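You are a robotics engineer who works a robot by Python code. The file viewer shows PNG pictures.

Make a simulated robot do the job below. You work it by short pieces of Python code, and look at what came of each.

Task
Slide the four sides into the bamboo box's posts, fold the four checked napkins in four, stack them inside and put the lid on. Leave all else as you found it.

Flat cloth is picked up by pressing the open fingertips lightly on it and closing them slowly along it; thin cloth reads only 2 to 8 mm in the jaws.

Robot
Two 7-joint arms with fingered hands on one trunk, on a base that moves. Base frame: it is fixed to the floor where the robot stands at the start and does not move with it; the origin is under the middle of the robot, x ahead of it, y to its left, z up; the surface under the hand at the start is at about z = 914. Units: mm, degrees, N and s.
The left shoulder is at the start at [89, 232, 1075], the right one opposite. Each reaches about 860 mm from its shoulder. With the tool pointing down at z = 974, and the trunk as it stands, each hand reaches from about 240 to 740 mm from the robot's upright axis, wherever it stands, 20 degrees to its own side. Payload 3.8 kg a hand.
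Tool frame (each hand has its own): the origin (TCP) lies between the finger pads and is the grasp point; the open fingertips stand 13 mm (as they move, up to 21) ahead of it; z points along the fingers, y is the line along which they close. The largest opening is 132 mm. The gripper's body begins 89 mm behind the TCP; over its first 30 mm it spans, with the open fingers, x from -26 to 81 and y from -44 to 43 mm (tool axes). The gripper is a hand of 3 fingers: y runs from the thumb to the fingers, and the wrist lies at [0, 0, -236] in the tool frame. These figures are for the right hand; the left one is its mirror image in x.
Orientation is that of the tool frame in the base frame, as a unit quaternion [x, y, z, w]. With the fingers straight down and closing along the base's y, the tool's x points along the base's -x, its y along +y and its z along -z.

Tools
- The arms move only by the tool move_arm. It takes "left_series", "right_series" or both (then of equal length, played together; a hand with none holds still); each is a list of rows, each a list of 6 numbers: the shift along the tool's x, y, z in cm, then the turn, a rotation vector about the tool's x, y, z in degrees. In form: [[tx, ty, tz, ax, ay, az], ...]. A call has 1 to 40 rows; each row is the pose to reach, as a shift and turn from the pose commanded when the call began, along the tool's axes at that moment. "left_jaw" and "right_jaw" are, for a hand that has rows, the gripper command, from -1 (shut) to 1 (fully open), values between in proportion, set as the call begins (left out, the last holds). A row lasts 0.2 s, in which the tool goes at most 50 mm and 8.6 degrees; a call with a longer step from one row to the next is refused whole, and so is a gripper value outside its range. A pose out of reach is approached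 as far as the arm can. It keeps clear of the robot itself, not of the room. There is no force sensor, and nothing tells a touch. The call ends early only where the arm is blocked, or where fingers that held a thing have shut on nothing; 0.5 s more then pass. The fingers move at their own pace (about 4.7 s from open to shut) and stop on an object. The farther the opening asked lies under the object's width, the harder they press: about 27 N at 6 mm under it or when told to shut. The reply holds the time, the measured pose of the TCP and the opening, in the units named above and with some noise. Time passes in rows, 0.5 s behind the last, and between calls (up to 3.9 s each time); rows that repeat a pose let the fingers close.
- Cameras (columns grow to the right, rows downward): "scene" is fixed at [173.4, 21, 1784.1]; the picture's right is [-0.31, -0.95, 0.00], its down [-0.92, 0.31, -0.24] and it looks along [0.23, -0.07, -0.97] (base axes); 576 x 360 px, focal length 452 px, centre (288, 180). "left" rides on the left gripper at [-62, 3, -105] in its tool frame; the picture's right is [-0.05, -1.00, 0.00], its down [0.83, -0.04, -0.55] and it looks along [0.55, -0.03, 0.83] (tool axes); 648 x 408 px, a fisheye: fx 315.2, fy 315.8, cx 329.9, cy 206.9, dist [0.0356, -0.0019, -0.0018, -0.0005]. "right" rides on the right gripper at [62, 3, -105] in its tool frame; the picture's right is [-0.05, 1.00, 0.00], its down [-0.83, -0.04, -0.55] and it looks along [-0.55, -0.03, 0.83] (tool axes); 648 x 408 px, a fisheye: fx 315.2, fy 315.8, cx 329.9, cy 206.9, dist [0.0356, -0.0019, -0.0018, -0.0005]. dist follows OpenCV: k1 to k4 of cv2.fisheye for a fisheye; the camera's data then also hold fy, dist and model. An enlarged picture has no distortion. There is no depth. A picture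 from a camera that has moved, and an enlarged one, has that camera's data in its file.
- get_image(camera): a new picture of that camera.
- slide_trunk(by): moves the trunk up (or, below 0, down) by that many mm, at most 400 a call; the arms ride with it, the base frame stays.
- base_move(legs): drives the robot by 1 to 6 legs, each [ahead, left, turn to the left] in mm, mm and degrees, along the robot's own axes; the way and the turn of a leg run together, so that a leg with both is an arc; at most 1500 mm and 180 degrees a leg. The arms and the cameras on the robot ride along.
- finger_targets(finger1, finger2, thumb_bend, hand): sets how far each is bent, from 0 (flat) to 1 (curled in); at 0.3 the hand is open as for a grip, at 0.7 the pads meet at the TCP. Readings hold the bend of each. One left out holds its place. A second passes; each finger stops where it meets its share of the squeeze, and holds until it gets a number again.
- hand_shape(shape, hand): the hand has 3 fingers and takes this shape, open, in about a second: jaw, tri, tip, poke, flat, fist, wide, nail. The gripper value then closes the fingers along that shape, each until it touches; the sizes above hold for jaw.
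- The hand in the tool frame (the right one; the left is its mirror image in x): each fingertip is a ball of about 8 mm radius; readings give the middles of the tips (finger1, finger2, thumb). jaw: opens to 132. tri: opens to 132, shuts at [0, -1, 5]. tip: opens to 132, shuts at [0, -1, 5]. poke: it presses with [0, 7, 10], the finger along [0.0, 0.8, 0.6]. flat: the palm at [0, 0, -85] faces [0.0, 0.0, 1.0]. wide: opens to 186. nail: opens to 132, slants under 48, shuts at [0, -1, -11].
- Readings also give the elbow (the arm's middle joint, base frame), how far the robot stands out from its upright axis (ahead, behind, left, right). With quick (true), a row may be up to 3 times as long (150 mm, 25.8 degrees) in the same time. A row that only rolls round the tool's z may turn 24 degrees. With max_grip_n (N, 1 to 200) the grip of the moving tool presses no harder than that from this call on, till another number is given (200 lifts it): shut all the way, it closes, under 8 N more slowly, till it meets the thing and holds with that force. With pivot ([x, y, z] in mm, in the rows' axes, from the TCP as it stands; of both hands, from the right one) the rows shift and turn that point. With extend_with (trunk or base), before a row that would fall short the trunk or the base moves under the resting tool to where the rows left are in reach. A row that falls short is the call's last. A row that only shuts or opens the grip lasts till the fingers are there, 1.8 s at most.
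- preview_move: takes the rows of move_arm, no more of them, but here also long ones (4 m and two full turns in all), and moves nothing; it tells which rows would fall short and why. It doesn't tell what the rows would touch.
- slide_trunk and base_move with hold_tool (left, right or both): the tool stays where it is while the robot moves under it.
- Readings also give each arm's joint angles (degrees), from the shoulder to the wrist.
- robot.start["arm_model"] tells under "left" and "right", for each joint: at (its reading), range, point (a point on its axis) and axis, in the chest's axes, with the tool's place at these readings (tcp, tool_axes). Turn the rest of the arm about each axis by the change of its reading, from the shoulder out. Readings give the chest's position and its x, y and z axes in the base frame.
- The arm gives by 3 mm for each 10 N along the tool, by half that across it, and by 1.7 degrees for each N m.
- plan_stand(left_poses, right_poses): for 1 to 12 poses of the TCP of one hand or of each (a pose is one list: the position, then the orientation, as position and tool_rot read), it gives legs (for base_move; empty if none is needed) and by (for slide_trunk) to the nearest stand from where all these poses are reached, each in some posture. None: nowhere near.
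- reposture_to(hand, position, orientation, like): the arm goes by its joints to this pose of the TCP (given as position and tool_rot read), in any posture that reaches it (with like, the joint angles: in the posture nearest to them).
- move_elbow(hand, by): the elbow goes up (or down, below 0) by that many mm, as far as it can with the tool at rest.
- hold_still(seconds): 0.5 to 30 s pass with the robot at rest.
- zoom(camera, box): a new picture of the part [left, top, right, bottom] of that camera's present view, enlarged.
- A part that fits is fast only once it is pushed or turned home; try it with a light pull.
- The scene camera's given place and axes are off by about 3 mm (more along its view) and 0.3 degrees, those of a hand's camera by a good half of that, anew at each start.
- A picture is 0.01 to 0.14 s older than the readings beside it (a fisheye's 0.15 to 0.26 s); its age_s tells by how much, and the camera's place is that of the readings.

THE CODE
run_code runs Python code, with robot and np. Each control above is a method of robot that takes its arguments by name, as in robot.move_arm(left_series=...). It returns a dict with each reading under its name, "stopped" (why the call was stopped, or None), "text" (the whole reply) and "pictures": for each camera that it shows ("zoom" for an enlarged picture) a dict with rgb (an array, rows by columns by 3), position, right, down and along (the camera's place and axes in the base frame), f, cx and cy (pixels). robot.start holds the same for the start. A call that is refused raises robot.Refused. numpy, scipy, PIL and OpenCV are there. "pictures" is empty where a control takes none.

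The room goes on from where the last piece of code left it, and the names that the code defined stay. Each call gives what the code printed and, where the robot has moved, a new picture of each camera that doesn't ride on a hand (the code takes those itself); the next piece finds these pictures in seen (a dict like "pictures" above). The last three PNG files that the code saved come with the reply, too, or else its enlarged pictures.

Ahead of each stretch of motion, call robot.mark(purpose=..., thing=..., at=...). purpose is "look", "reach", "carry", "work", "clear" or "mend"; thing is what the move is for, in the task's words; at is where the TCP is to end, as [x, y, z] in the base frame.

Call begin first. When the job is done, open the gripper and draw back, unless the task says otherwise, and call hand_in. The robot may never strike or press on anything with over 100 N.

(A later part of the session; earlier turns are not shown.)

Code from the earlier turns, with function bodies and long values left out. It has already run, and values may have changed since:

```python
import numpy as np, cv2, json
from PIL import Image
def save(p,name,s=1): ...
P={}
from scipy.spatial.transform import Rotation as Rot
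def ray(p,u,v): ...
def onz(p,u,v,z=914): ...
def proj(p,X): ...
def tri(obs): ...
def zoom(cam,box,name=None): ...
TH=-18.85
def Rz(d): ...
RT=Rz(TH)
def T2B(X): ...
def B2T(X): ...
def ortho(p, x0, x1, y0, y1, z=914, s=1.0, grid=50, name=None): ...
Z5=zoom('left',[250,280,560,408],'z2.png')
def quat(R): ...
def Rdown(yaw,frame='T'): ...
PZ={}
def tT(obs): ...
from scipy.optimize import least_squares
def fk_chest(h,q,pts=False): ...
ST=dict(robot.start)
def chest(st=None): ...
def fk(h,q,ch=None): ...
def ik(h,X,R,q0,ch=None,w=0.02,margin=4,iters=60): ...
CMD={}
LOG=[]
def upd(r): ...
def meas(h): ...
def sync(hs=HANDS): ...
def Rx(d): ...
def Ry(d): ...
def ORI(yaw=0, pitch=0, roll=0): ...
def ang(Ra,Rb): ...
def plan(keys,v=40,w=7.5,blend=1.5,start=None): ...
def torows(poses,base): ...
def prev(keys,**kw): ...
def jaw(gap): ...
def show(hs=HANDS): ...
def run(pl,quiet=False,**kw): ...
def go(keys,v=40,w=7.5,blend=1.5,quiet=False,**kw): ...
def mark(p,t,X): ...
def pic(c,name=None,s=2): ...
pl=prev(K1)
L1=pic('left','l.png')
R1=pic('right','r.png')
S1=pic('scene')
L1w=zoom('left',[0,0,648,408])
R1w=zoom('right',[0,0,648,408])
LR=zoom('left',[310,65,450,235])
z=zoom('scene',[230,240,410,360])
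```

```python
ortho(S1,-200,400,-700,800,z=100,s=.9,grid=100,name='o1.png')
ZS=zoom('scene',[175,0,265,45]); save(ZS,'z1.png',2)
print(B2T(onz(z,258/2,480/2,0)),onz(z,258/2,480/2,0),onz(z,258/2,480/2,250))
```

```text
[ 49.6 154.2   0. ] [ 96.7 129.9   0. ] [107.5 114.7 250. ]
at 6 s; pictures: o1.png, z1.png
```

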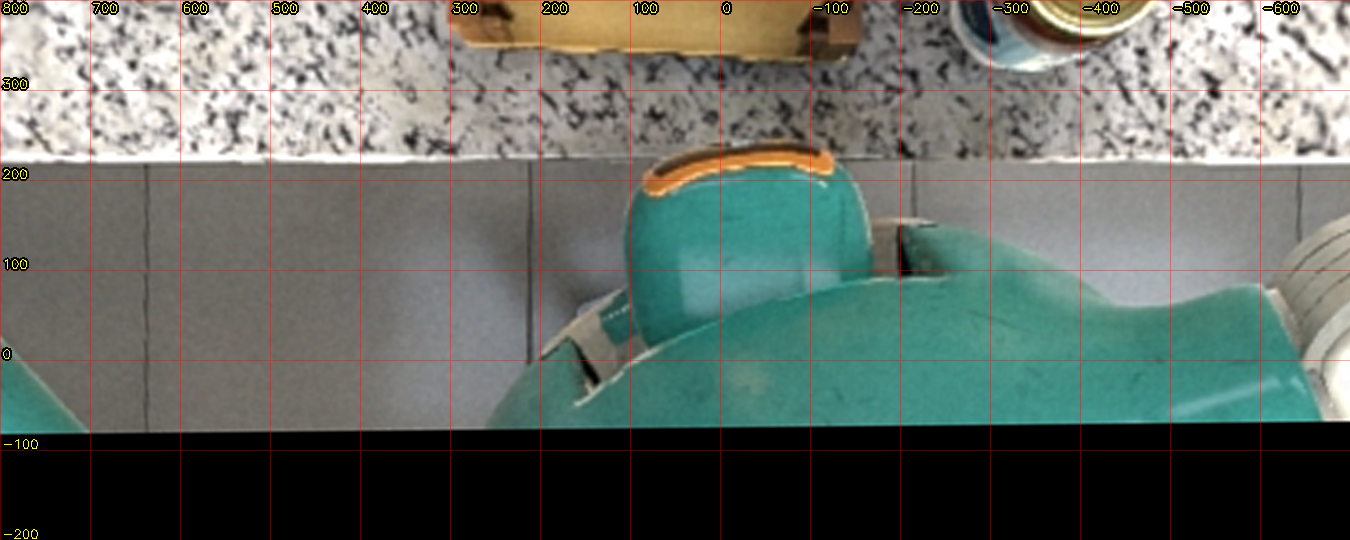

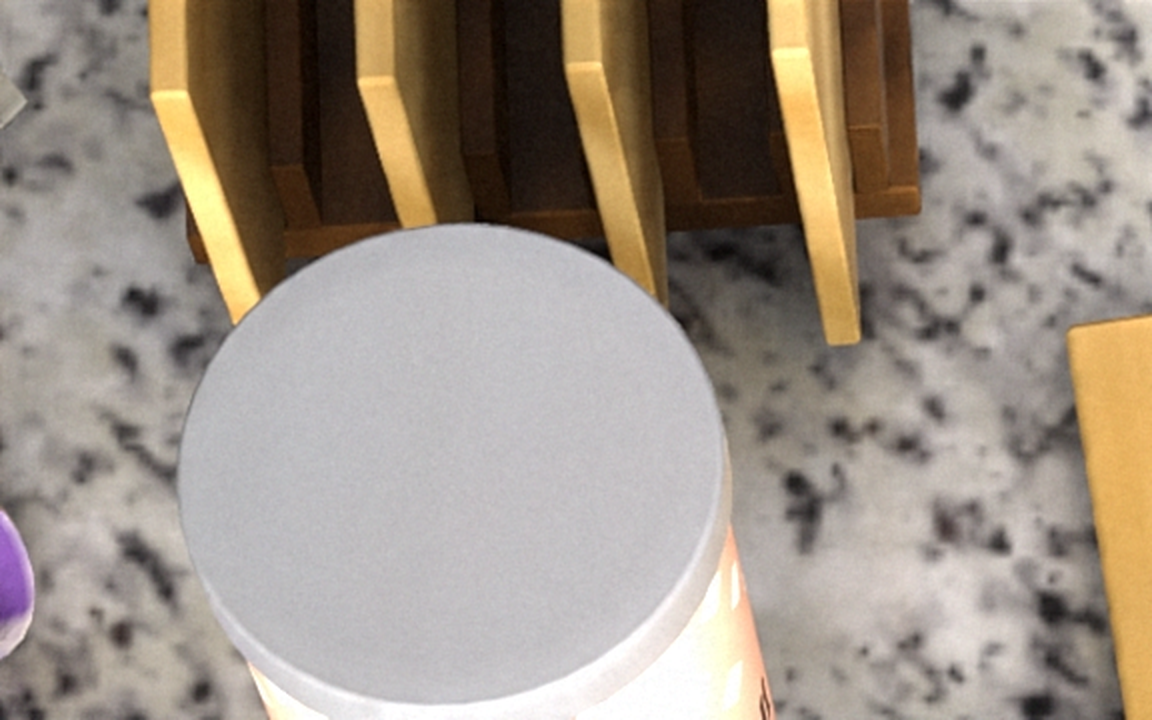

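```python
nt=[((324.5,877.5),(169,92)),((475,871.5),(375.5,77.5)),((624.5,867.5),(582.5,64)),((772.5,861.5),(789.5,49))]
ft=[(278.5,170),(412.5,167.5),(544,165),(676.5,163)]
for (a,b),f in zip(nt,ft):
    X,e=tT([(LR,a[0]/1.6,a[1]/1.6),(ZS,b[0]/2,b[1]/2)])
    F=B2T(onz(LR,f[0]/1.6,f[1]/1.6,X[2])); print(X,e,F,np.linalg.norm(F-X),np.degrees(np.arctan2(*(F-X)[1::-1])))
print('bottom',tT([(LR,668/1.6,952.5/1.6),(ZS,844/2,344.5/2)]))
print('thick',np.linalg.norm(onz(LR,312/1.6,878/1.6,1000)-onz(LR,337/1.6,877/1.6,1000)),np.linalg.norm(onz(ZS,152/2,93/2,1000)-onz(ZS,186/2,91/2,1000)))
print('lid corner',tT([(LR,817/1.6,955/1.6),(ZS,1068/2,327/2)]))
def chest_at(xa,ya,hd,zc=1181.6):
    u=(zc-1058.2)/(1181.6-1058.2); x=49.3+(-10-49.3)*u; tilt=28.3+(7.8-28.3)*u
    Rr=RT@Rz(hd); return T2B([xa,ya,0])+Rr@np.array([x,0,zc]), Rr@Ry(tilt)
def best_ik(h,X,R,ch,seeds=None):
    out=[]
    s=1 if h=='left' else -1
    for q0 in seeds or [[109,50,-72,64,-76*s if s>0 else 109,107*s,-50],[60,90,-30,80,-100 if s>0 else 80,90*s,0],[20,100,0,60,-100 if s>0 else 80,90*s,60]]:
        q,e=ik(h,T2B(X),RT@R,q0,ch,margin=6)
        if e<1: out.append(q)
    return out
tg=[((795,280,985),184),((795,185,1060),184),((358,172,1075),177),((358,-28,1075),177),((358,-28,985),177),((462,64,1075),87),((255,80,1075),87)]
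for st in [(360,715,-140),(400,715,-130),(330,715,-130),(360,715,-150)]:
    ch=chest_at(*st); print(st)
    for X,yaw in tg:
        o=[(y,best_ik('left',X,ORI(y),ch)) for y in (yaw,yaw-180)]
        print('  ',X,[(y,q[0].round().astype(int).tolist() if q else None) for y,q in o])
```

```text
[700.7 277.8 996.8] [0.8 0.8] [877.8 291.3 996.8] 177.6778173053166 4.3367720873224895
[703.2 246.  997.3] [0.8 0.8] [880.2 259.1 997.3] 177.47971262488116 4.222403787788602
[705.5 214.1 997.9] [0.8 0.8] [882.6 227.3 997.9] 177.59806160935707 4.258437933501736
[708.3 182.3 998.1] [0.7 0.7] [885.2 195.1 998.1] 177.32947654724674 4.127954782261656
bottom (array([708. , 181.6, 918.4]), array([1.1, 1.1]))
thick 5.258248515177431 5.2230223143455685
lid corner (array([708.5, 144.1, 922.6]), array([0.5, 0.5]))
(360, 715, -140)
   (795, 280, 985) [(184, None), (4, [-60, 39, 81, 116, -95, 109, 18])]
   (795, 185, 1060) [(184, None), (4, None)]
   (358, 172, 1075) [(177, [85, 106, -66, 115, -71, 92, -102]), (-3, [98, 106, -80, 115, -71, 91, 77])]
   (358, -28, 1075) [(177, [88, 85, -71, 59, -81, 98, -138]), (-3, [94, 86, -82, 60, -77, 96, 41])]
   (358, -28, 985) [(177, [77, 85, -73, 64, -79, 86, -137]), (-3, [84, 86, -83, 64, -75, 84, 43])]
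   (462, 64, 1075) [(87, [37, 115, -31, 93, -66, 88, 137]), (-93, [86, 113, -77, 95, -72, 91, -41])]
   (255, 80, 1075) [(87, [75, 77, -45, 82, -88, 107, 160]), (-93, [94, 83, -75, 83, -77, 96, -21])]
(400, 715, -130)
   (795, 280, 985) [(184, None), (4, [-50, 55, 71, 122, -93, 109, 33])]
   (795, 185, 1060) [(184, None), (4, [-53, 76, 75, 100, -86, 108, 30])]
   (358, 172, 1075) [(177, [91, 81, -66, 103, -76, 97, -100]), (-3, [102, 83, -81, 103, -72, 91, 79])]
   (358, -28, 1075) [(177, [98, 57, -74, 33, -86, 100, -146]), (-3, [100, 58, -82, 33, -80, 98, 34])]
   (358, -28, 985) [(177, [88, 59, -74, 41, -85, 91, -142]), (-3, [91, 59, -82, 41, -79, 88, 38])]
   (462, 64, 1075) [(87, [68, 84, -39, 84, -87, 107, 145]), (-93, [91, 90, -74, 85, -76, 95, -37])]
   (255, 80, 1075) [(87, [90, 54, -53, 62, -96, 108, 154]), (-93, [100, 58, -76, 62, -80, 97, -27])]
(330, 715, -130)
   (795, 280, 985) [(184, None), (4, [-53, 52, 74, 111, -96, 108, 18])]
   (795, 185, 1060) [(184, None), (4, [-55, 74, 77, 89, -90, 109, 16])]
   (358, 172, 1075) [(177, [87, 94, -65, 110, -73, 95, -105]), (-3, [99, 95, -80, 110, -72, 91, 73])]
   (358, -28, 1075) [(177, [93, 70, -72, 47, -85, 100, -145]), (-3, [97, 71, -82, 47, -79, 97, 35])]
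   (358, -28, 985) [(177, [83, 70, -73, 53, -83, 90, -142]), (-3, [88, 71, -82, 53, -78, 87, 37])]
   (462, 64, 1075) [(87, [54, 92, -28, 86, -85, 106, 138]), (-93, [88, 100, -74, 88, -75, 94, -44])]
   (255, 80, 1075) [(87, [84, 66, -51, 75, -91, 108, 155]), (-93, [97, 70, -75, 75, -79, 97, -26])]
(360, 715, -150)
   (795, 280, 985) [(184, [-18, 137, -115, 114, -127, -52, -95]), (4, [-4, 140, -121, 113, 44, 47, -88])]
   (795, 185, 1060) [(184, None), (4, [-20, 141, -110, 95, 41, 65, -72])]
   (358, 172, 1075) [(177, [84, 124, -71, 122, -67, 88, -105]), (-3, [95, 124, -80, 122, -69, 91, 76])]
   (358, -28, 1075) [(177, [81, 104, -74, 70, -75, 94, -137]), (-3, [90, 104, -83, 70, -74, 93, 43])]
   (358, -28, 985) [(177, [71, 103, -78, 74, -71, 80, -136]), (-3, [79, 103, -87, 74, -70, 79, 43])]
   (462, 64, 1075) [(87, [40, 136, -58, 99, -50, 72, 126]), (-93, [85, 130, -83, 100, -69, 89, -44])]
   (255, 80, 1075) [(87, [56, 94, -31, 91, -82, 104, 162]), (-93, [90, 100, -75, 93, -74, 93, -20])]
at 6 s; pictures: none, as the robot has not moved
```

```python
print('salt top',tT([(L1,880/2,670/2),(S1,211,36)]))
print('pepper top',tT([(P['left'],785/2,240/2),(S1,137,107)]))
def armpts(h,q,ch):
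    X,R,J=fk_chest(h,q,True); c,Rc=ch
    return [B2T(c+Rc@J[i][0]) for i in (1,3,5)]
for st,tgs in [((0,300,-55),0),((0,250,-45),0),((0,300,-40),1),((0,250,-30),1),((400,715,-100),0),((400,715,-140),1),((360,715,-105),0),((360,715,-135),1)]:
    ch=chest_at(*st); print(st)
    for X,yaw in (tg[:2] if tgs==0 else tg[2:]):
        for pit in ((0,15) if tgs==0 and st[0]==0 else (0,)):
            y=yaw-180; q=best_ik('left',X,ORI(y,pit),ch)
            print('  ',X,pit,(q[0].round().astype(int).tolist(),armpts('left',q[0],ch)[1].round()) if q else None)
```

```text
salt top (array([ 569.1,  211.4, 1103.9]), array([3.2, 3.2]))
pepper top (array([ 474.1,  351.5, 1025.9]), array([1.9, 1.9]))
(0, 300, -55)
   (795, 280, 985) 0 ([80, 82, -78, 44, -76, 87, -51], array([ 534.,  427., 1229.]))
   (795, 280, 985) 15 ([79, 93, -81, 71, -87, 73, -33], array([ 523.,  484., 1250.]))
   (795, 185, 1060) 0 None
   (795, 185, 1060) 15 ([92, 78, -79, 55, -91, 86, -34], array([ 530.,  397., 1260.]))
(0, 250, -45)
   (795, 280, 985) 0 ([85, 66, -77, 28, -81, 90, -61], array([ 513.,  381., 1216.]))
   (795, 280, 985) 15 ([82, 82, -79, 64, -89, 75, -39], array([ 504.,  466., 1235.]))
   (795, 185, 1060) 0 None
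   (795, 185, 1060) 15 ([94, 67, -78, 48, -92, 86, -40], array([ 508.,  374., 1255.]))
(0, 300, -40)
   (358, 172, 1075) 0 ([105, 64, -72, 121, -70, 90, 27], array([ 484.,  443., 1300.]))
   (358, -28, 1075) 0 ([110, 30, -76, 74, -75, 93, 14], array([ 420.,  263., 1286.]))
   (358, -28, 985) 0 ([102, 29, -80, 78, -82, 86, 17], array([ 430.,  262., 1237.]))
   (462, 64, 1075) 0 ([101, 48, -70, 84, -80, 98, -84], array([ 477.,  359., 1264.]))
   (255, 80, 1075) 0 ([106, 38, -67, 110, -74, 94, -47], array([ 449.,  305., 1282.]))
(0, 250, -30)
   (358, 172, 1075) 0 ([106, 61, -71, 121, -70, 90, 21], array([ 454.,  455., 1300.]))
   (358, -28, 1075) 0 ([112, 26, -75, 77, -75, 93, 12], array([ 406.,  266., 1289.]))
   (358, -28, 985) 0 ([104, 24, -79, 80, -82, 86, 14], array([ 417.,  265., 1239.]))
   (462, 64, 1075) 0 ([102, 43, -69, 84, -80, 98, -89], array([ 454.,  359., 1264.]))
   (255, 80, 1075) 0 ([107, 35, -66, 114, -73, 94, -50], array([ 435.,  317., 1283.]))
(400, 715, -100)
   (795, 280, 985) 0 ([82, 106, -82, 111, -77, 77, 36], array([ 923.,  543., 1282.]))
   (795, 185, 1060) 0 ([92, 92, -79, 85, -75, 92, 28], array([ 888.,  469., 1279.]))
(400, 715, -140)
   (358, 172, 1075) 0 ([99, 99, -80, 112, -71, 91, 81], array([ 651.,  231., 1297.]))
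   (358, -28, 1075) 0 ([95, 80, -82, 55, -77, 96, 43], array([ 549.,  199., 1273.]))
   (358, -28, 985) 0 ([85, 80, -83, 60, -76, 85, 45], array([ 558.,  193., 1241.]))
   (462, 64, 1075) 0 ([87, 108, -75, 94, -73, 92, -37], array([ 694.,  252., 1291.]))
   (255, 80, 1075) 0 ([95, 76, -75, 77, -78, 96, -21], array([ 527.,  198., 1272.]))
(360, 715, -105)
   (795, 280, 985) 0 ([79, 117, -85, 110, -74, 74, 27], array([ 880.,  556., 1297.]))
   (795, 185, 1060) 0 ([89, 102, -80, 85, -74, 91, 21], array([ 856.,  477., 1285.]))
(360, 715, -135)
   (358, 172, 1075) 0 ([99, 98, -80, 112, -71, 91, 77], array([ 646.,  251., 1296.]))
   (358, -28, 1075) 0 ([96, 76, -82, 52, -78, 96, 39], array([ 533.,  211., 1272.]))
   (358, -28, 985) 0 ([86, 76, -82, 58, -77, 86, 41], array([ 544.,  206., 1237.]))
   (462, 64, 1075) 0 ([87, 104, -75, 91, -73, 93, -41], array([ 679.,  268., 1287.]))
   (255, 80, 1075) 0 ([96, 74, -75, 77, -78, 96, -23], array([ 521.,  210., 1272.]))
at 6 s; pictures: none, as the robot has not moved
```

```python
def basepose():
    x,y,h=ST['robot x, y, heading']; p=B2T([x,y,0]); return p[0],p[1],h-TH
def arcleg(frm,to):
    d=np.array([to[0]-frm[0],to[1]-frm[1],0.]); th=to[2]-frm[2]; a=np.radians(th)/2
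    v=Rz(-(frm[2]+th/2))@d/(np.sin(a)/a if abs(a)>1e-6 else 1)
    return [float(v[0]),float(v[1]),float(th)]
def drive(*tos,**kw):
    p=basepose(); legs=[]
    for t in tos: legs.append(arcleg(p,t)); p=t
    r=upd(robot.base_move(legs=legs,**kw)); LOG.append(r['text']); sync()
    print('stopped',r['stopped'],'base',np.round(basepose(),1),'chest',ST['chest position'],'out',ST['stands out']); show(); return r
mark('reach','sides',(640,310,1230))
r=drive((-15,300,-55),hold_tool='left')
print(r['text'])
```

```text
stopped None base [ -8.2 305.4 -55. ] chest [86.4, 307.1, 1182.3] out [440.0, 280.0, 620.0, 620.0]
left T [ 640.3  309.5 1234.5] err [0. 0. 0.] aerr 0.0 gap 132.0 q [ 102  115  -67  126 -110  100   -8] elb [ 448.  598. 1305.]
right T [-223.  -148.5 1252.6] err [0. 0. 0.] aerr 0.0 gap 132.0 q [ 109  123  -54  122  117 -110  -41] elb [-468.   22. 1299.]
t: 17.0
left_position: [706.0, 86.0, 1234.5]
left_tool_rot: [0.152, 0.892, -0.07, 0.421]
left_finger_gap: 132.0
left_shape: jaw
left_bend: [0.3, 0.3, 0.3]
left_fingertips: [[-12.1, 74.2, 4.7], [12.0, 74.1, 5.1], [0.2, -75.2, 4.4]]
left_joint angles: [102.0, 115.2, -66.9, 126.0, -110.3, 100.2, -8.3]
left_elbow: [617.0, 420.9, 1305.2]
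right_position: [-259.0, -68.5, 1252.6]
right_tool_rot: [0.714, 0.678, -0.126, 0.119]
right_finger_gap: 132.0
right_shape: jaw
right_bend: [0.3, 0.3, 0.3]
right_fingertips: [[11.8, 73.8, 5.1], [-12.3, 73.6, 4.3], [-0.9, -74.6, 4.0]]
right_joint angles: [109.1, 123.2, -53.9, 121.6, 116.9, -109.8, -41.4]
right_elbow: [-436.0, 171.9, 1299.1]
trunk travel left (down, up): [-480.0, 2.0]
robot x, y, heading: [90.9, 291.7, -73.9]
stands out: [440.0, 280.0, 620.0, 620.0]
chest position: [86.4, 307.1, 1182.3]
chest axes: [[0.2721, -0.9535, -0.1299], [0.9616, 0.2744, -0.0001], [0.0357, -0.1249, 0.9915]]
cut short: leg 1
at 17 s; pictures: scene
```

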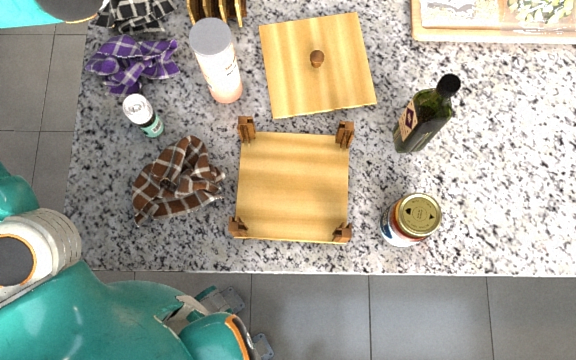

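```python
K=[dict(left=((760,290,1140),ORI(4.25,25))),dict(left=((785,284.3,1035),ORI(4.25,15)),v=30)]
pl=prev(K)
mark('reach','first side',(785,284.3,1035))
run(pl,left_jaw=jaw(16))
print(ST['left_fingertips'],ST['left_bend'])
L2=pic('left','l.png')
```

```text
9 rows: every row is in reach
left T [ 785.   283.9 1034.9] err [-0.  -0.4 -0.1] aerr 0.2 gap 18.6 q [ 82  93 -77  69 -88  80 -34] elb [ 510.  489. 1261.]
[[-12.1, 15.2, 5.1], [11.7, 14.5, 5.6], [-0.7, -19.4, 4.3]] [0.66, 0.66, 0.64]
at 19 s; pictures: scene, l.png
```

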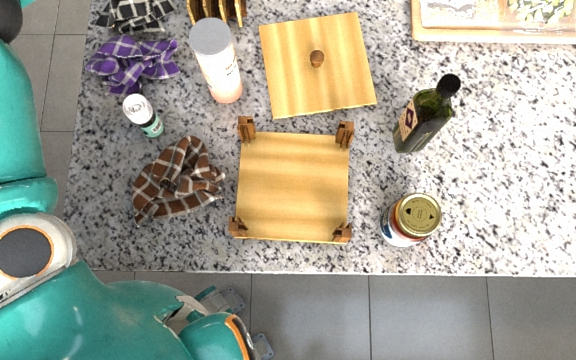

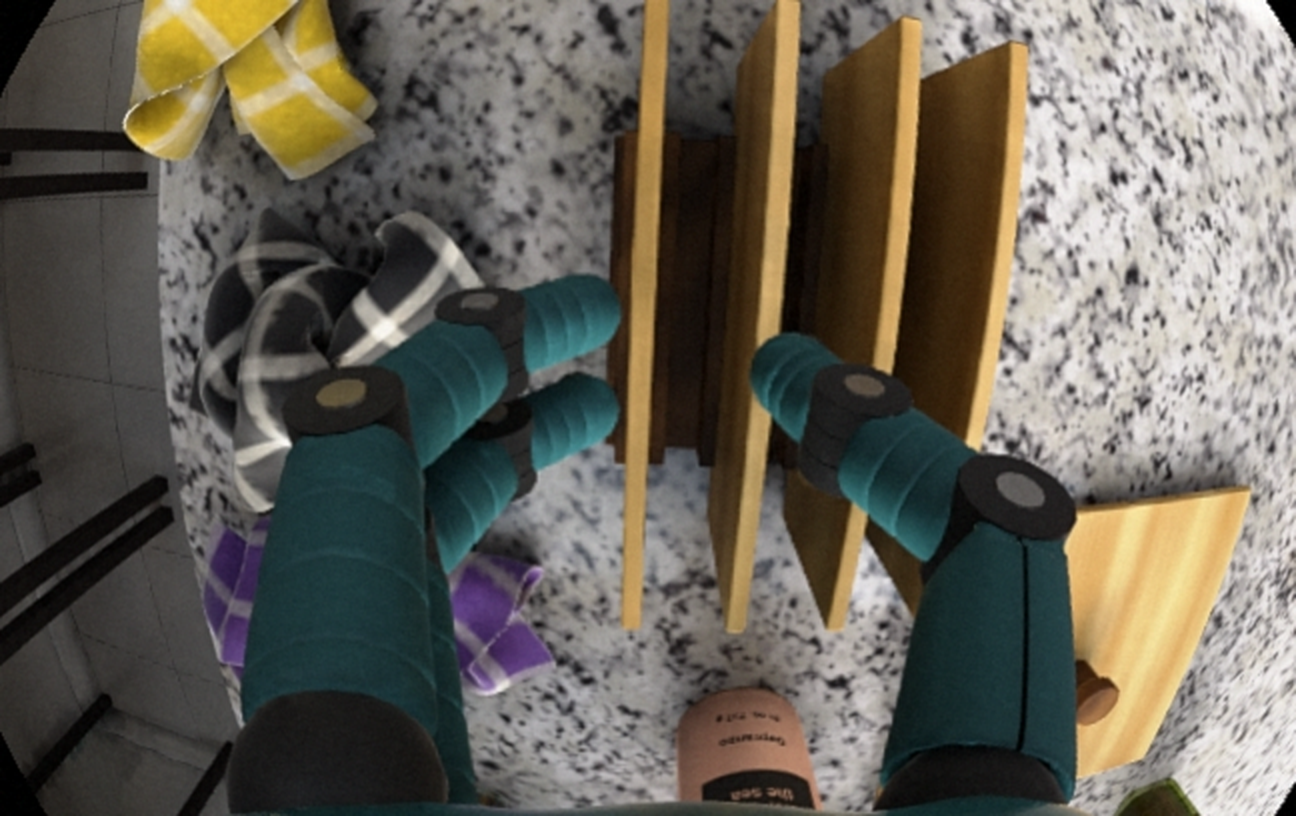

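```python
def toolframe(h): return np.array(ST[h+'_position'],float),Rot.from_quat(ST[h+'_tool_rot']).as_matrix()
def ontool(p,h,u,v,axis,val,tf=None):
    X,R=tf or toolframe(h); o=R.T@(p['position']-X); d=R.T@ray(p,u,v); return o+d*(val-o[axis])/d[axis]
print('f1 DIP',ontool(L2,'left',239,150,0,-21.5),'PIP',ontool(L2,'left',171.5,196.5,0,-23))
print('th DIP',ontool(L2,'left',432.5,192,0,-10),'PIP',ontool(L2,'left',510,245,0,-11))
L2z=zoom('left',[230,0,530,330]); L2w=zoom('left',[0,0,648,408])
def overlay(p,pts,name,s=1.6,lines=(),r=3):
    im=np.array(Image.fromarray(p['rgb']).resize((int(p['rgb'].shape[1]*s),int(p['rgb'].shape[0]*s)),Image.LANCZOS))
    for X in pts:
        u,v=proj(p,T2B(X))*s; cv2.circle(im,(int(round(u)),int(round(v))),r,(255,0,0),1)
    for L in lines:
        L=np.array(L,float)
        for a,b in zip(L[:-1],L[1:]):
            uv=proj(p,T2B(a+(b-a)*np.linspace(0,1,12)[:,None]))*s
            cv2.polylines(im,[np.round(uv*16).astype(np.int32)],False,(255,0,0),1,cv2.LINE_AA,4)
    if name: Image.fromarray(im).save(name)
    return im
def tips(h):
    X,R=meas(h); return [X+R@np.array(t) for t in ST[h+'_fingertips']]
overlay(L2z,tips('left')+[(700.7,277.8,997),(877.8,291.3,997),(703.2,246,997),(880.2,259.1,997),(705.5,214.1,997),(882.6,227.3,997)],'z1.png');
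save(L2w,'z2.png',1.6)
```

```text
f1 DIP [-21.5  29.5 -15.3] PIP [-23.   38.6 -46. ]
th DIP [-10.  -34.5 -16.3] PIP [-11.  -50.3 -44.8]
at 19 s; pictures: z1.png, z2.png
```

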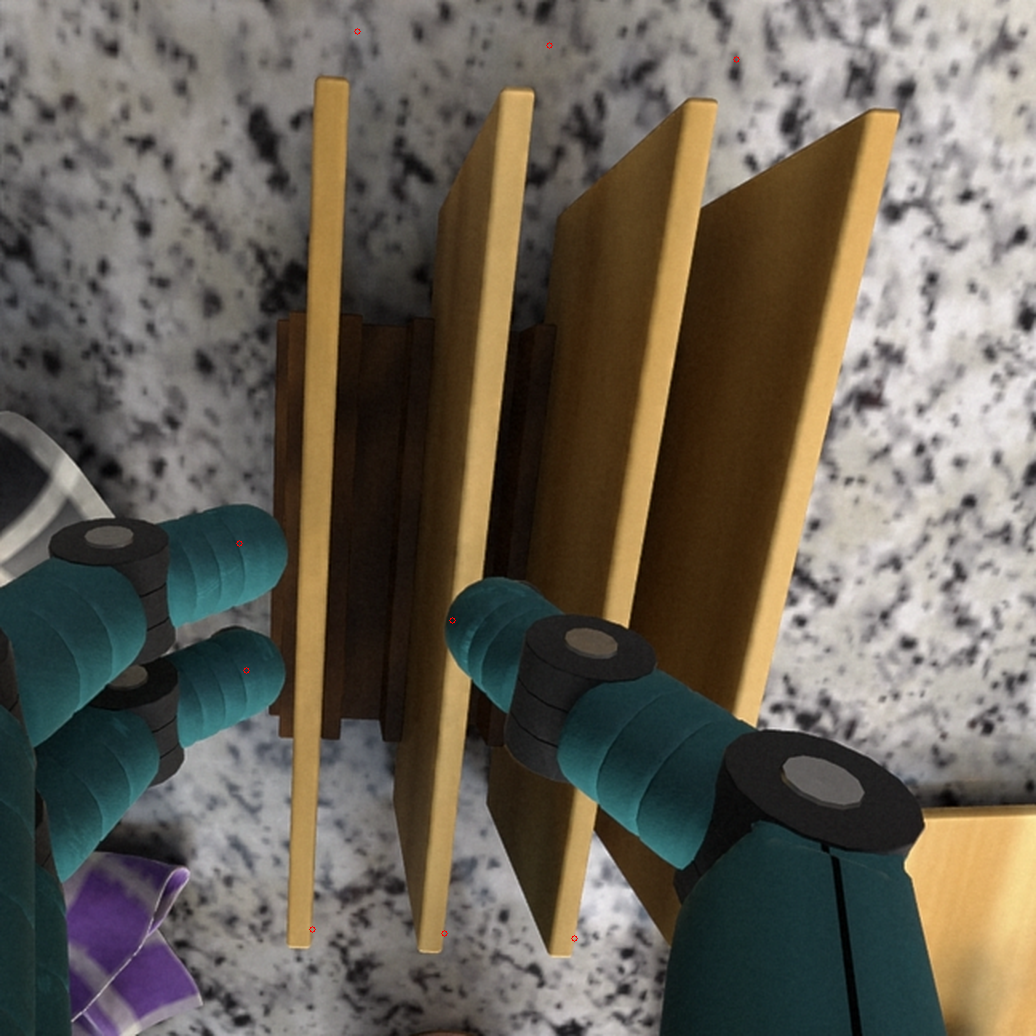

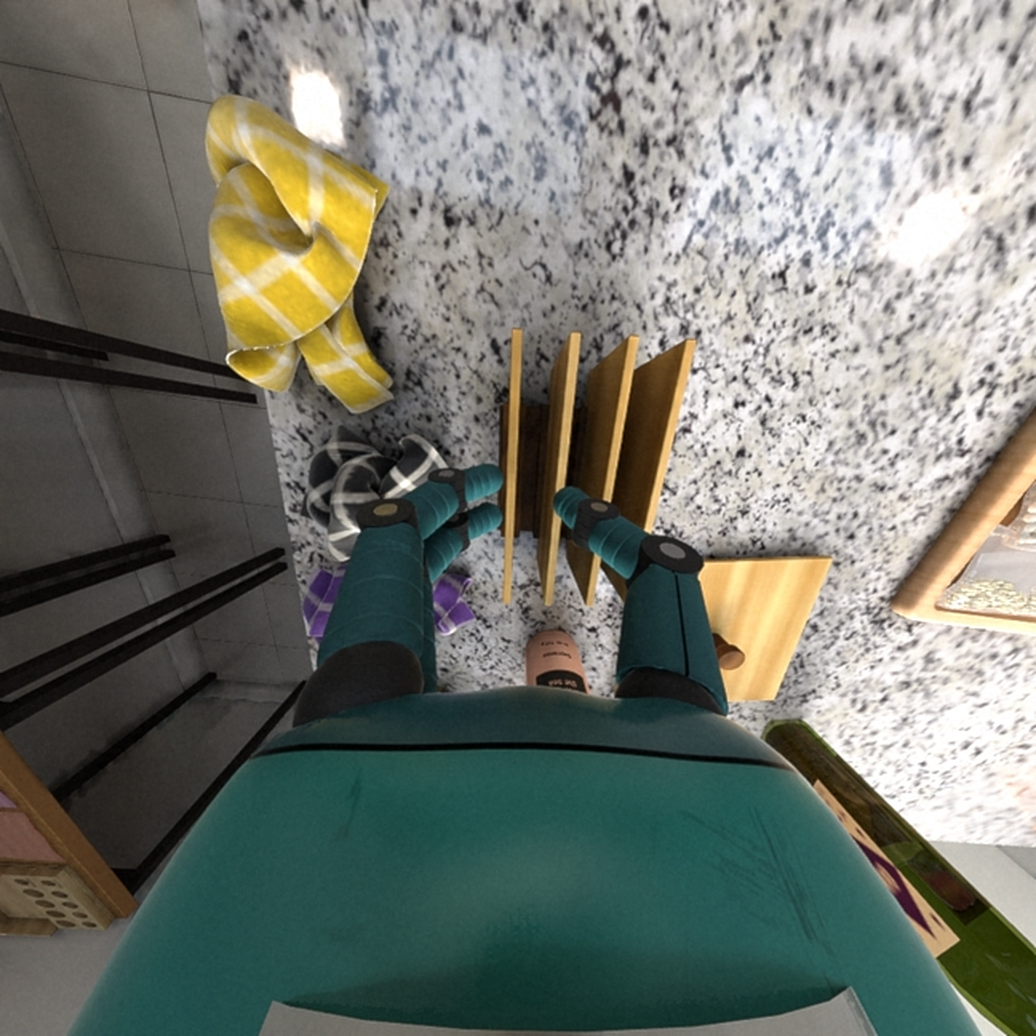

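```python
N=[(299,947),(429,952),(560,956)];F=[(332,78),(518,89),(702,99),(882,110)]
for z_ in (992,997,1002):
    n=[B2T(onz(L2z,u/1.6,v/1.6,z_)) for u,v in N]; f=[B2T(onz(L2z,u/1.6,v/1.6,z_)) for u,v in F]
    print(z_,[x[:2] for x in n],[x[:2] for x in f],[round(np.linalg.norm(a-b),1) for a,b in zip(n,f)],np.linalg.norm(n[0]-n[2])/2,np.linalg.norm(f[0]-f[3])/3)
# rack base corner and table features, against the scene camera
print(B2T(onz(L2,1249/2,487/2,922)),B2T(onz(S1,356.5,13,922)))
print(B2T(L2['position']),B2T(L2z['position']),B2T(L2['along'])*100)
```

```text
992 [array([691.3, 280. ]), array([693.6, 247.3]), array([696.2, 214.1])] [array([872.6, 294.8]), array([875.3, 262.2]), array([878.2, 229.5]), array([880.9, 197. ])] [np.float64(181.9), np.float64(182.4), np.float64(182.7)] 33.03762017900685 32.70583027830675
997 [array([695.2, 280.3]), array([697.4, 248.6]), array([700. , 216.4])] [array([870.8, 294.6]), array([873.5, 263. ]), array([876.3, 231.4]), array([878.9, 199.9])] [np.float64(176.2), np.float64(176.7), np.float64(177.0)] 32.00583941139266 31.684411468865566
1002 [array([699.1, 280.6]), array([701.2, 249.9]), array([703.7, 218.8])] [array([869.1, 294.5]), array([871.7, 263.9]), array([874.4, 233.2]), array([876.9, 202.8])] [np.float64(170.6), np.float64(171.0), np.float64(171.3)] 30.97405864377845 30.662992659424365
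[737.4 -67.  922. ] [740.7 -66.3 922. ]
[ 816.4  289.5 1152.1] [ 816.4  289.5 1152.1] [-31.6  -5.5 -94.7]
at 19 s; pictures: none, as the robot has not moved
```

```python
def hold(h,n=1,**kw):
    hs=[h] if isinstance(h,str) else h
    return run({x:[CMD[x]]*n for x in hs},**kw)
mark('reach','first side',(782,288.3,993.7))
go([dict(left=((782,288.3,1015),ORI(4.65,12)),v=15),dict(left=((782,288.3,993.7),None),v=12)],left_jaw=jaw(12.5))
L3=pic('left'); z=zoom('left',[230,80,450,300]); overlay(z,tips('left'),'z1.png');
print(ST['left_fingertips'])
```

```text
left T [782.  288.5 993.4] err [ 0.   0.2 -0.3] aerr 0.2 gap 12.4 q [ 81  91 -82  67 -84  76 -36] elb [ 513.  485. 1253.]
[[-11.4, 13.9, 5.1], [11.5, 13.7, 5.1], [0.6, -14.9, 3.9]]
at 21 s; pictures: scene, z1.png
```

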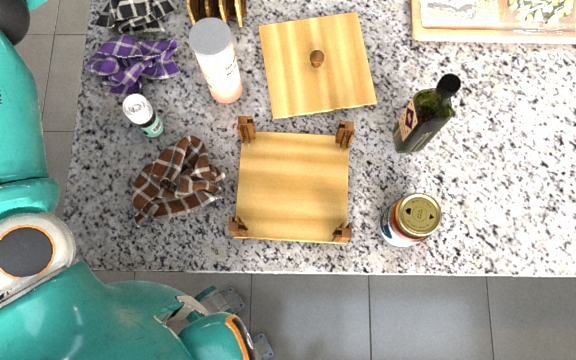

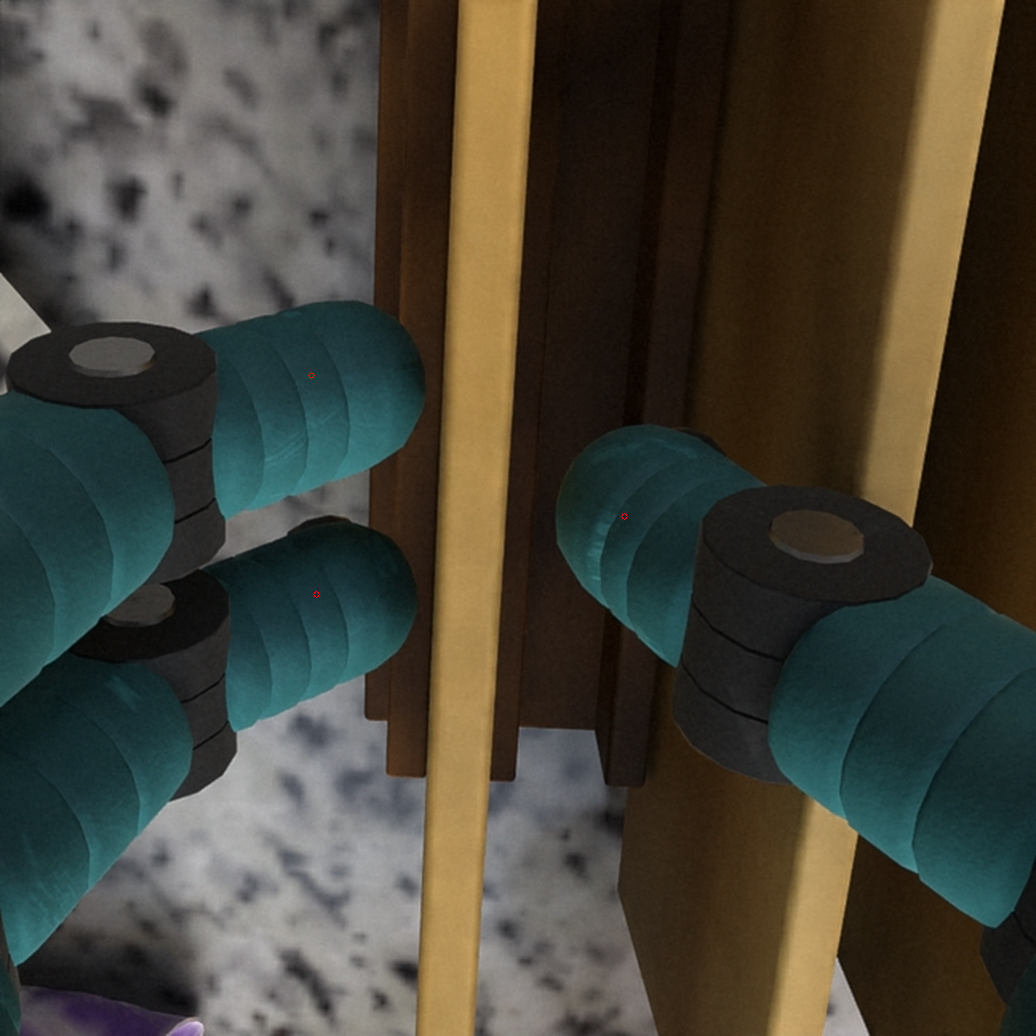

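```python
hold('left',1,left_jaw=-1)
print(ST['left_fingertips'])
mark('carry','first side',(775,288,1050))
go([dict(left=((782,288.3,1030),None),v=15),dict(left=((775,288,1050),None),v=25)])
print(ST['left_fingertips'])
L4=pic('left','l.png'); L4z=zoom('left',[200,0,520,400]); save(L4z,'z1.png',1.6)
```

```text
left T [782.1 288.5 992.6] err [ 0.1  0.2 -1.1] aerr 0.4 gap 1.8 q [ 81  91 -82  67 -84  76 -36] elb [ 513.  485. 1252.]
[[-12.0, 7.8, 4.8], [11.9, 6.6, 4.9], [-0.1, -8.7, 2.8]]
left T [ 775.4  288.2 1049.8] err [ 0.4  0.2 -0.2] aerr 0.4 gap 1.8 q [ 86  93 -79  68 -85  84 -36] elb [ 509.  489. 1269.]
[[-12.0, 7.8, 4.8], [11.9, 6.6, 4.9], [-0.1, -8.7, 2.8]]
at 23 s; pictures: scene, l.png, z1.png
```

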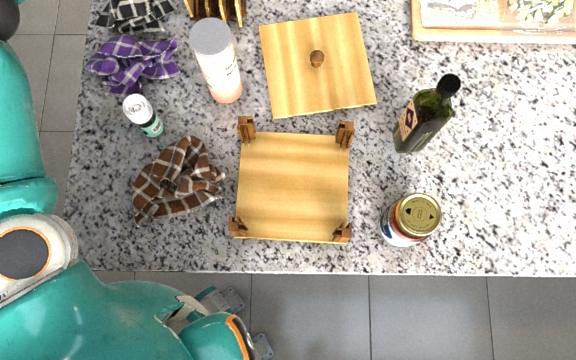

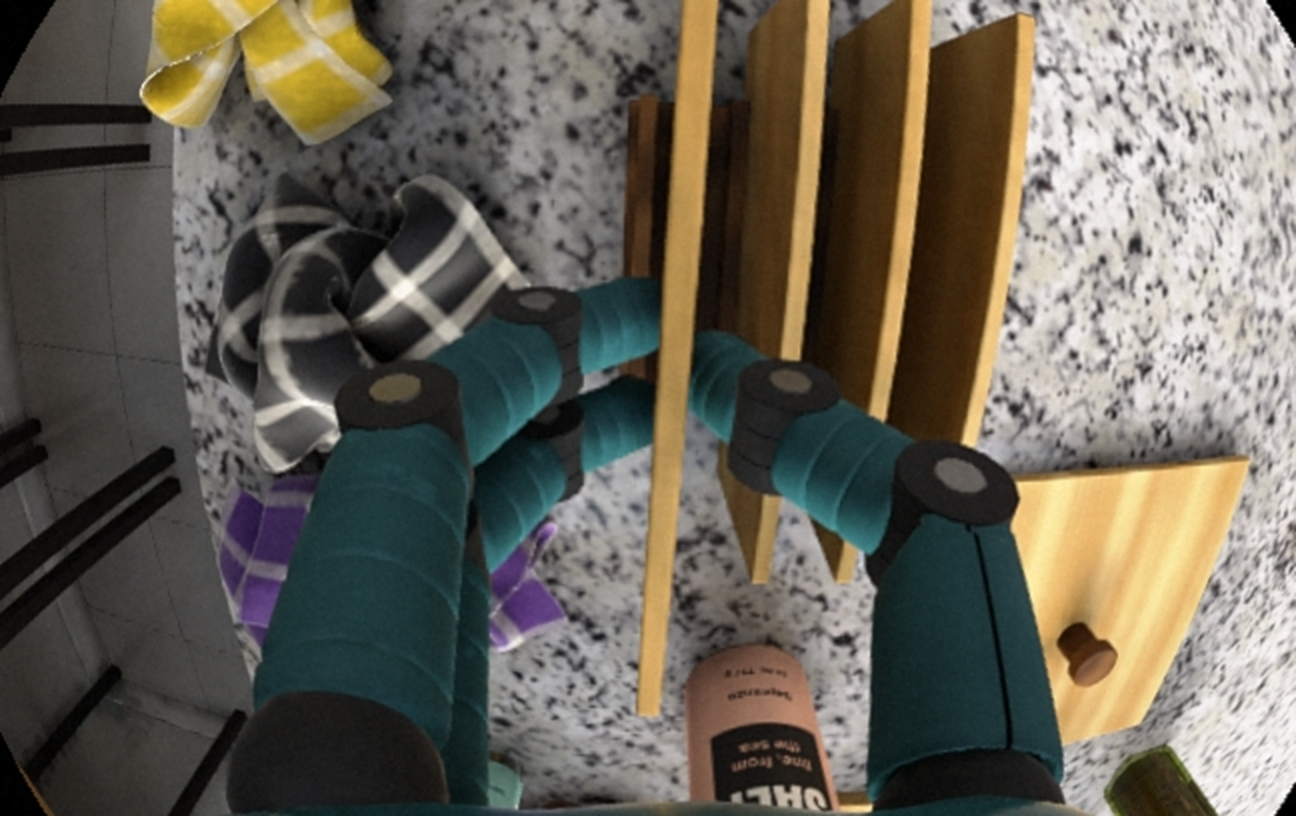

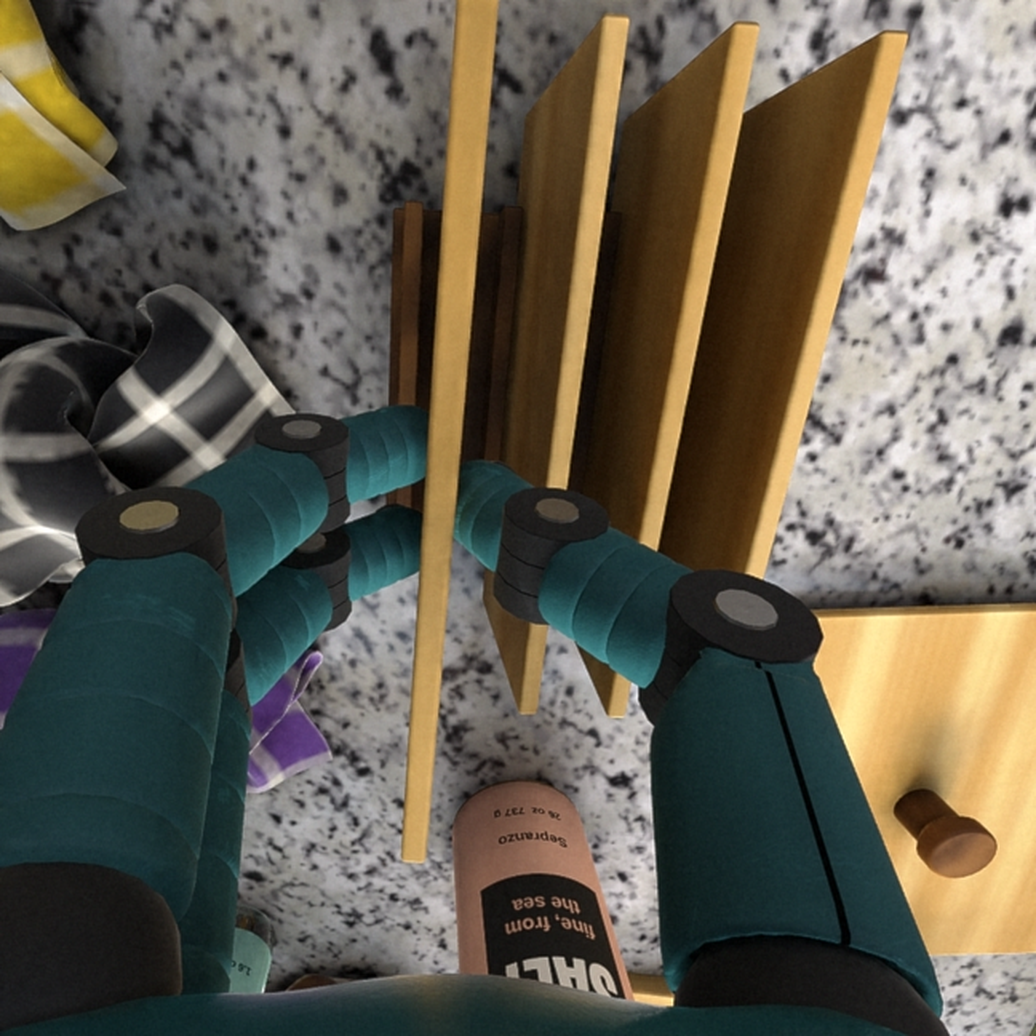

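```python
def postzooms(name='z1.png',draw=None):
    Z={}
    for n,(u,v) in dict(FL=(247,129),FR=(345,134),NL=(238,227),NR=(343,233)).items():
        Z[n]=zoom('scene',[u-24,v-20,u+24,v+20])
    f=lambda n: overlay(Z[n],[],None,1,lines=draw) if draw is not None else Z[n]['rgb']
    Image.fromarray(np.vstack([np.hstack([f('FL'),f('FR')]),np.hstack([f('NL'),f('NR')])])).save(name)
    return Z
# local coordinates: a along x, b along y, measured inward from the outer corner
def bpt(p,n,a,b,z):
    x,y,yaw,H=p[:4]; sx=1 if n[0]=='F' else -1; sy=1 if n[1]=='L' else -1
    return np.array([x,y,0])+Rz(yaw)@np.array([sx*(H-a),sy*(H-b),z])
OBS=[('FL','0','0',1,210,62),('FL','0','c',1,291,65),('FL','c','c',1,287,141),('FL','c','0',1,205,137),('FL','c+l','0',1,201,180),('FL','c+l','t',1,223,182),('FL','c+l','c-t',1,263,183),('FL','c+l','c',1,283,184),('FL','0','c+l',1,340,68),('FL','t','c+l',1,339,86),('FL','c-t','c+l',1,335,127),
('FL','c+l','0',0,241,306),('FL','c+l','t',0,261,307),('FL','c+l','c-t',0,297,309),('FL','c+l','c',0,315,310),('FL','c','c+l',0,363,271),
('FR','0','0',1,371,70),('FR','c','0',1,370,148),('FR','c+l','0',1,368,191),('FR','c+l','t',1,346,190),('FR','c+l','c-t',1,304,186),('FR','c+l','c',1,286,185),('FR','c+l','0',0,319,312),('FR','c+l','t',0,299,311),('FR','c+l','c-t',0,262,309),('FR','c+l','c',0,245,308),('FR','c','c+l',0,201,263),
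('NL','0','0',1,201,216),('NL','0','c',1,289,220),('NL','c','c',1,293,136),('NL','c','0',1,207,132),('NL','c+l','0',1,211,81),('NL','c+l','t',1,234,82),('NL','c+l','c-t',1,279,85),('NL','c+l','c',1,297,86),('NL','c','c+l',1,345,141),('NL','c-t','c+l',1,344,155),('NL','t','c+l',1,339,201),('NL','0','c+l',1,338,226),('NL','0','c+l',0,376,272),
('NR','0','0',1,365,226),('NR','0','c',1,278,222),('NR','c','c',1,281,135),('NR','c','0',1,367,139),('NR','c+l','0',1,368,88),('NR','c+l','t',1,345,87),('NR','c+l','c-t',1,301,85),('NR','c+l','c',1,283,84),('NR','c','c+l',1,229,133),('NR','c-t','c+l',1,229,150),('NR','t','c+l',1,227,195),('NR','0','c+l',1,226,219),('NR','0','c+l',0,189,260)]
def res(p):
    e=dict(c=p[4],l=p[5],t=p[6]); o=[]
    for n,a,b,top,u,v in OBS:
        o+=list(proj(PZ[n],T2B(bpt(p,n,eval(a,e),eval(b,e),p[7] if top else 922)))-(u,v))
    return np.array(o)
f=least_squares(res,[358,72,-2.7,106,16.5,9.5,4,1002],loss='soft_l1'); BOX=f.x
print(np.round(BOX,2).tolist(),np.abs(f.fun).mean())
def boxlines(p):
    c,l,t,zt=p[4:8]; Ls=[]
    for n in('FL','FR','NL','NR'):
        Ls.append([bpt(p,n,a,b,zt) for a,b in [(0,0),(c+l,0),(c+l,t),(c,t),(c,c-t),(c+l,c-t),(c+l,c),(c,c),(c,c+l),(c-t,c+l),(c-t,c),(t,c),(t,c+l),(0,c+l),(0,0)]])
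    return Ls
PZ2=postzooms(draw=boxlines(BOX))
```

```text
[358.6, 68.58, -2.7, 106.72, 16.6, 9.7, 4.04, 1001.53] 1.0537740402878637
at 23 s; pictures: z1.png
```

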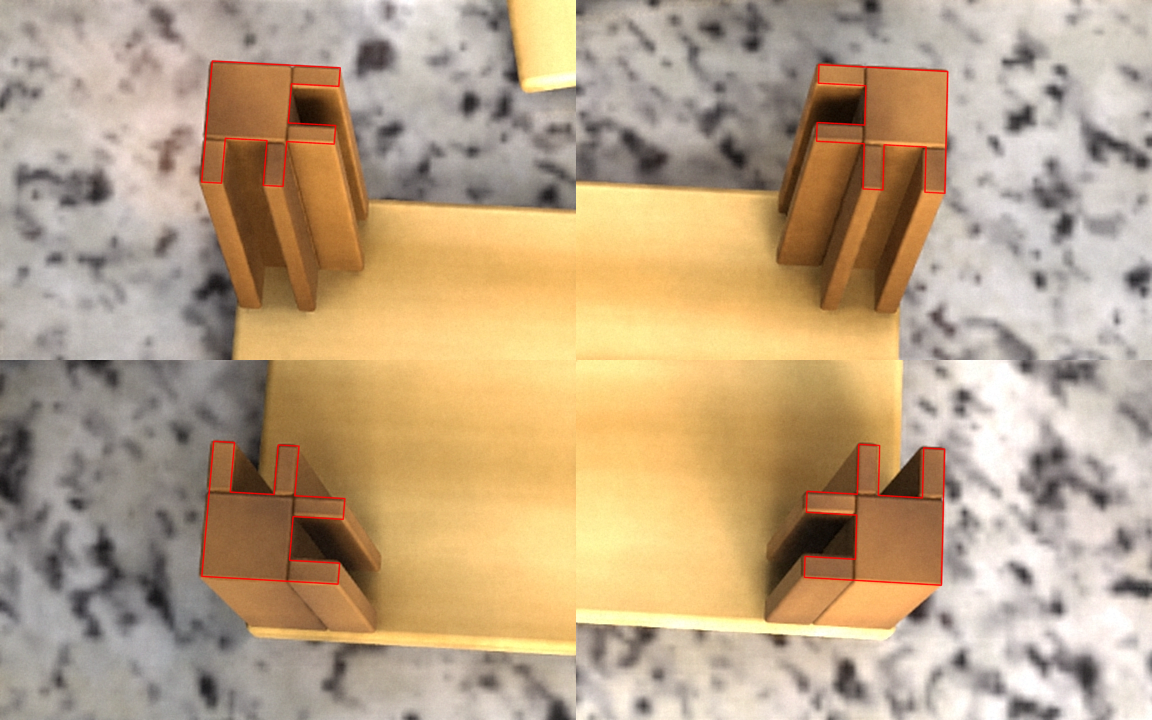

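```python
def wall(n):
    d=BOX[3]-BOX[4]/2; o=dict(R=(0,-d),L=(0,d),F=(d,0),N=(-d,0))[n]
    return np.array([BOX[0],BOX[1],0])+Rz(BOX[2])@np.array([*o,0])
W=wall('R'); print(W)
K=[dict(left=((750,270,1105),None)),dict(left=((705,115,1112),ORI(2,12))),dict(left=((560,25,1112),ORI(0,12))),dict(left=((W[0]+20,W[1]+3,1108),ORI(-2.7,12))),dict(left=((W[0]-1,W[1],1092),None),v=15)]
pl=prev(K)
```

```text
[354.  -29.7   0. ]
18 rows: every row is in reach
at 23 s; pictures: scene
```

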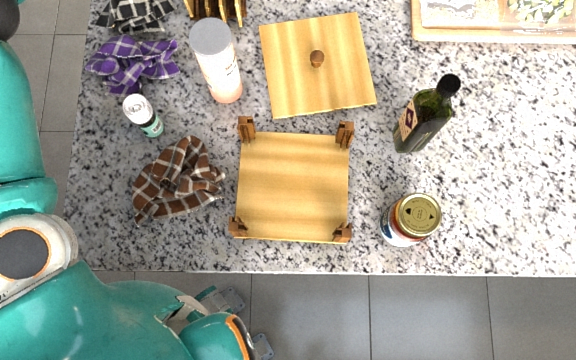

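```python
mark('carry','first side',(W[0]-1,W[1],1092))
run(pl)
S2=pic('scene'); Za=zoom('scene',[300,100,420,255]); save(Za,'z1.png',2)
L5=pic('left'); L5z=zoom('left',[0,0,648,408]); save(L5z,'z2.png',1.6)
```

```text
STOPPED stopped in row 12 (left hand): the held thing left the tool; the commanded pose is now the measured one
left T [ 543.1   20.9 1111.7] err [0. 0. 0.] aerr 0.0 gap 0.0 q [103  63 -75  80 -88 100   4] elb [ 494.  314. 1290.]
at 27 s; pictures: scene, z1.png, z2.png
```

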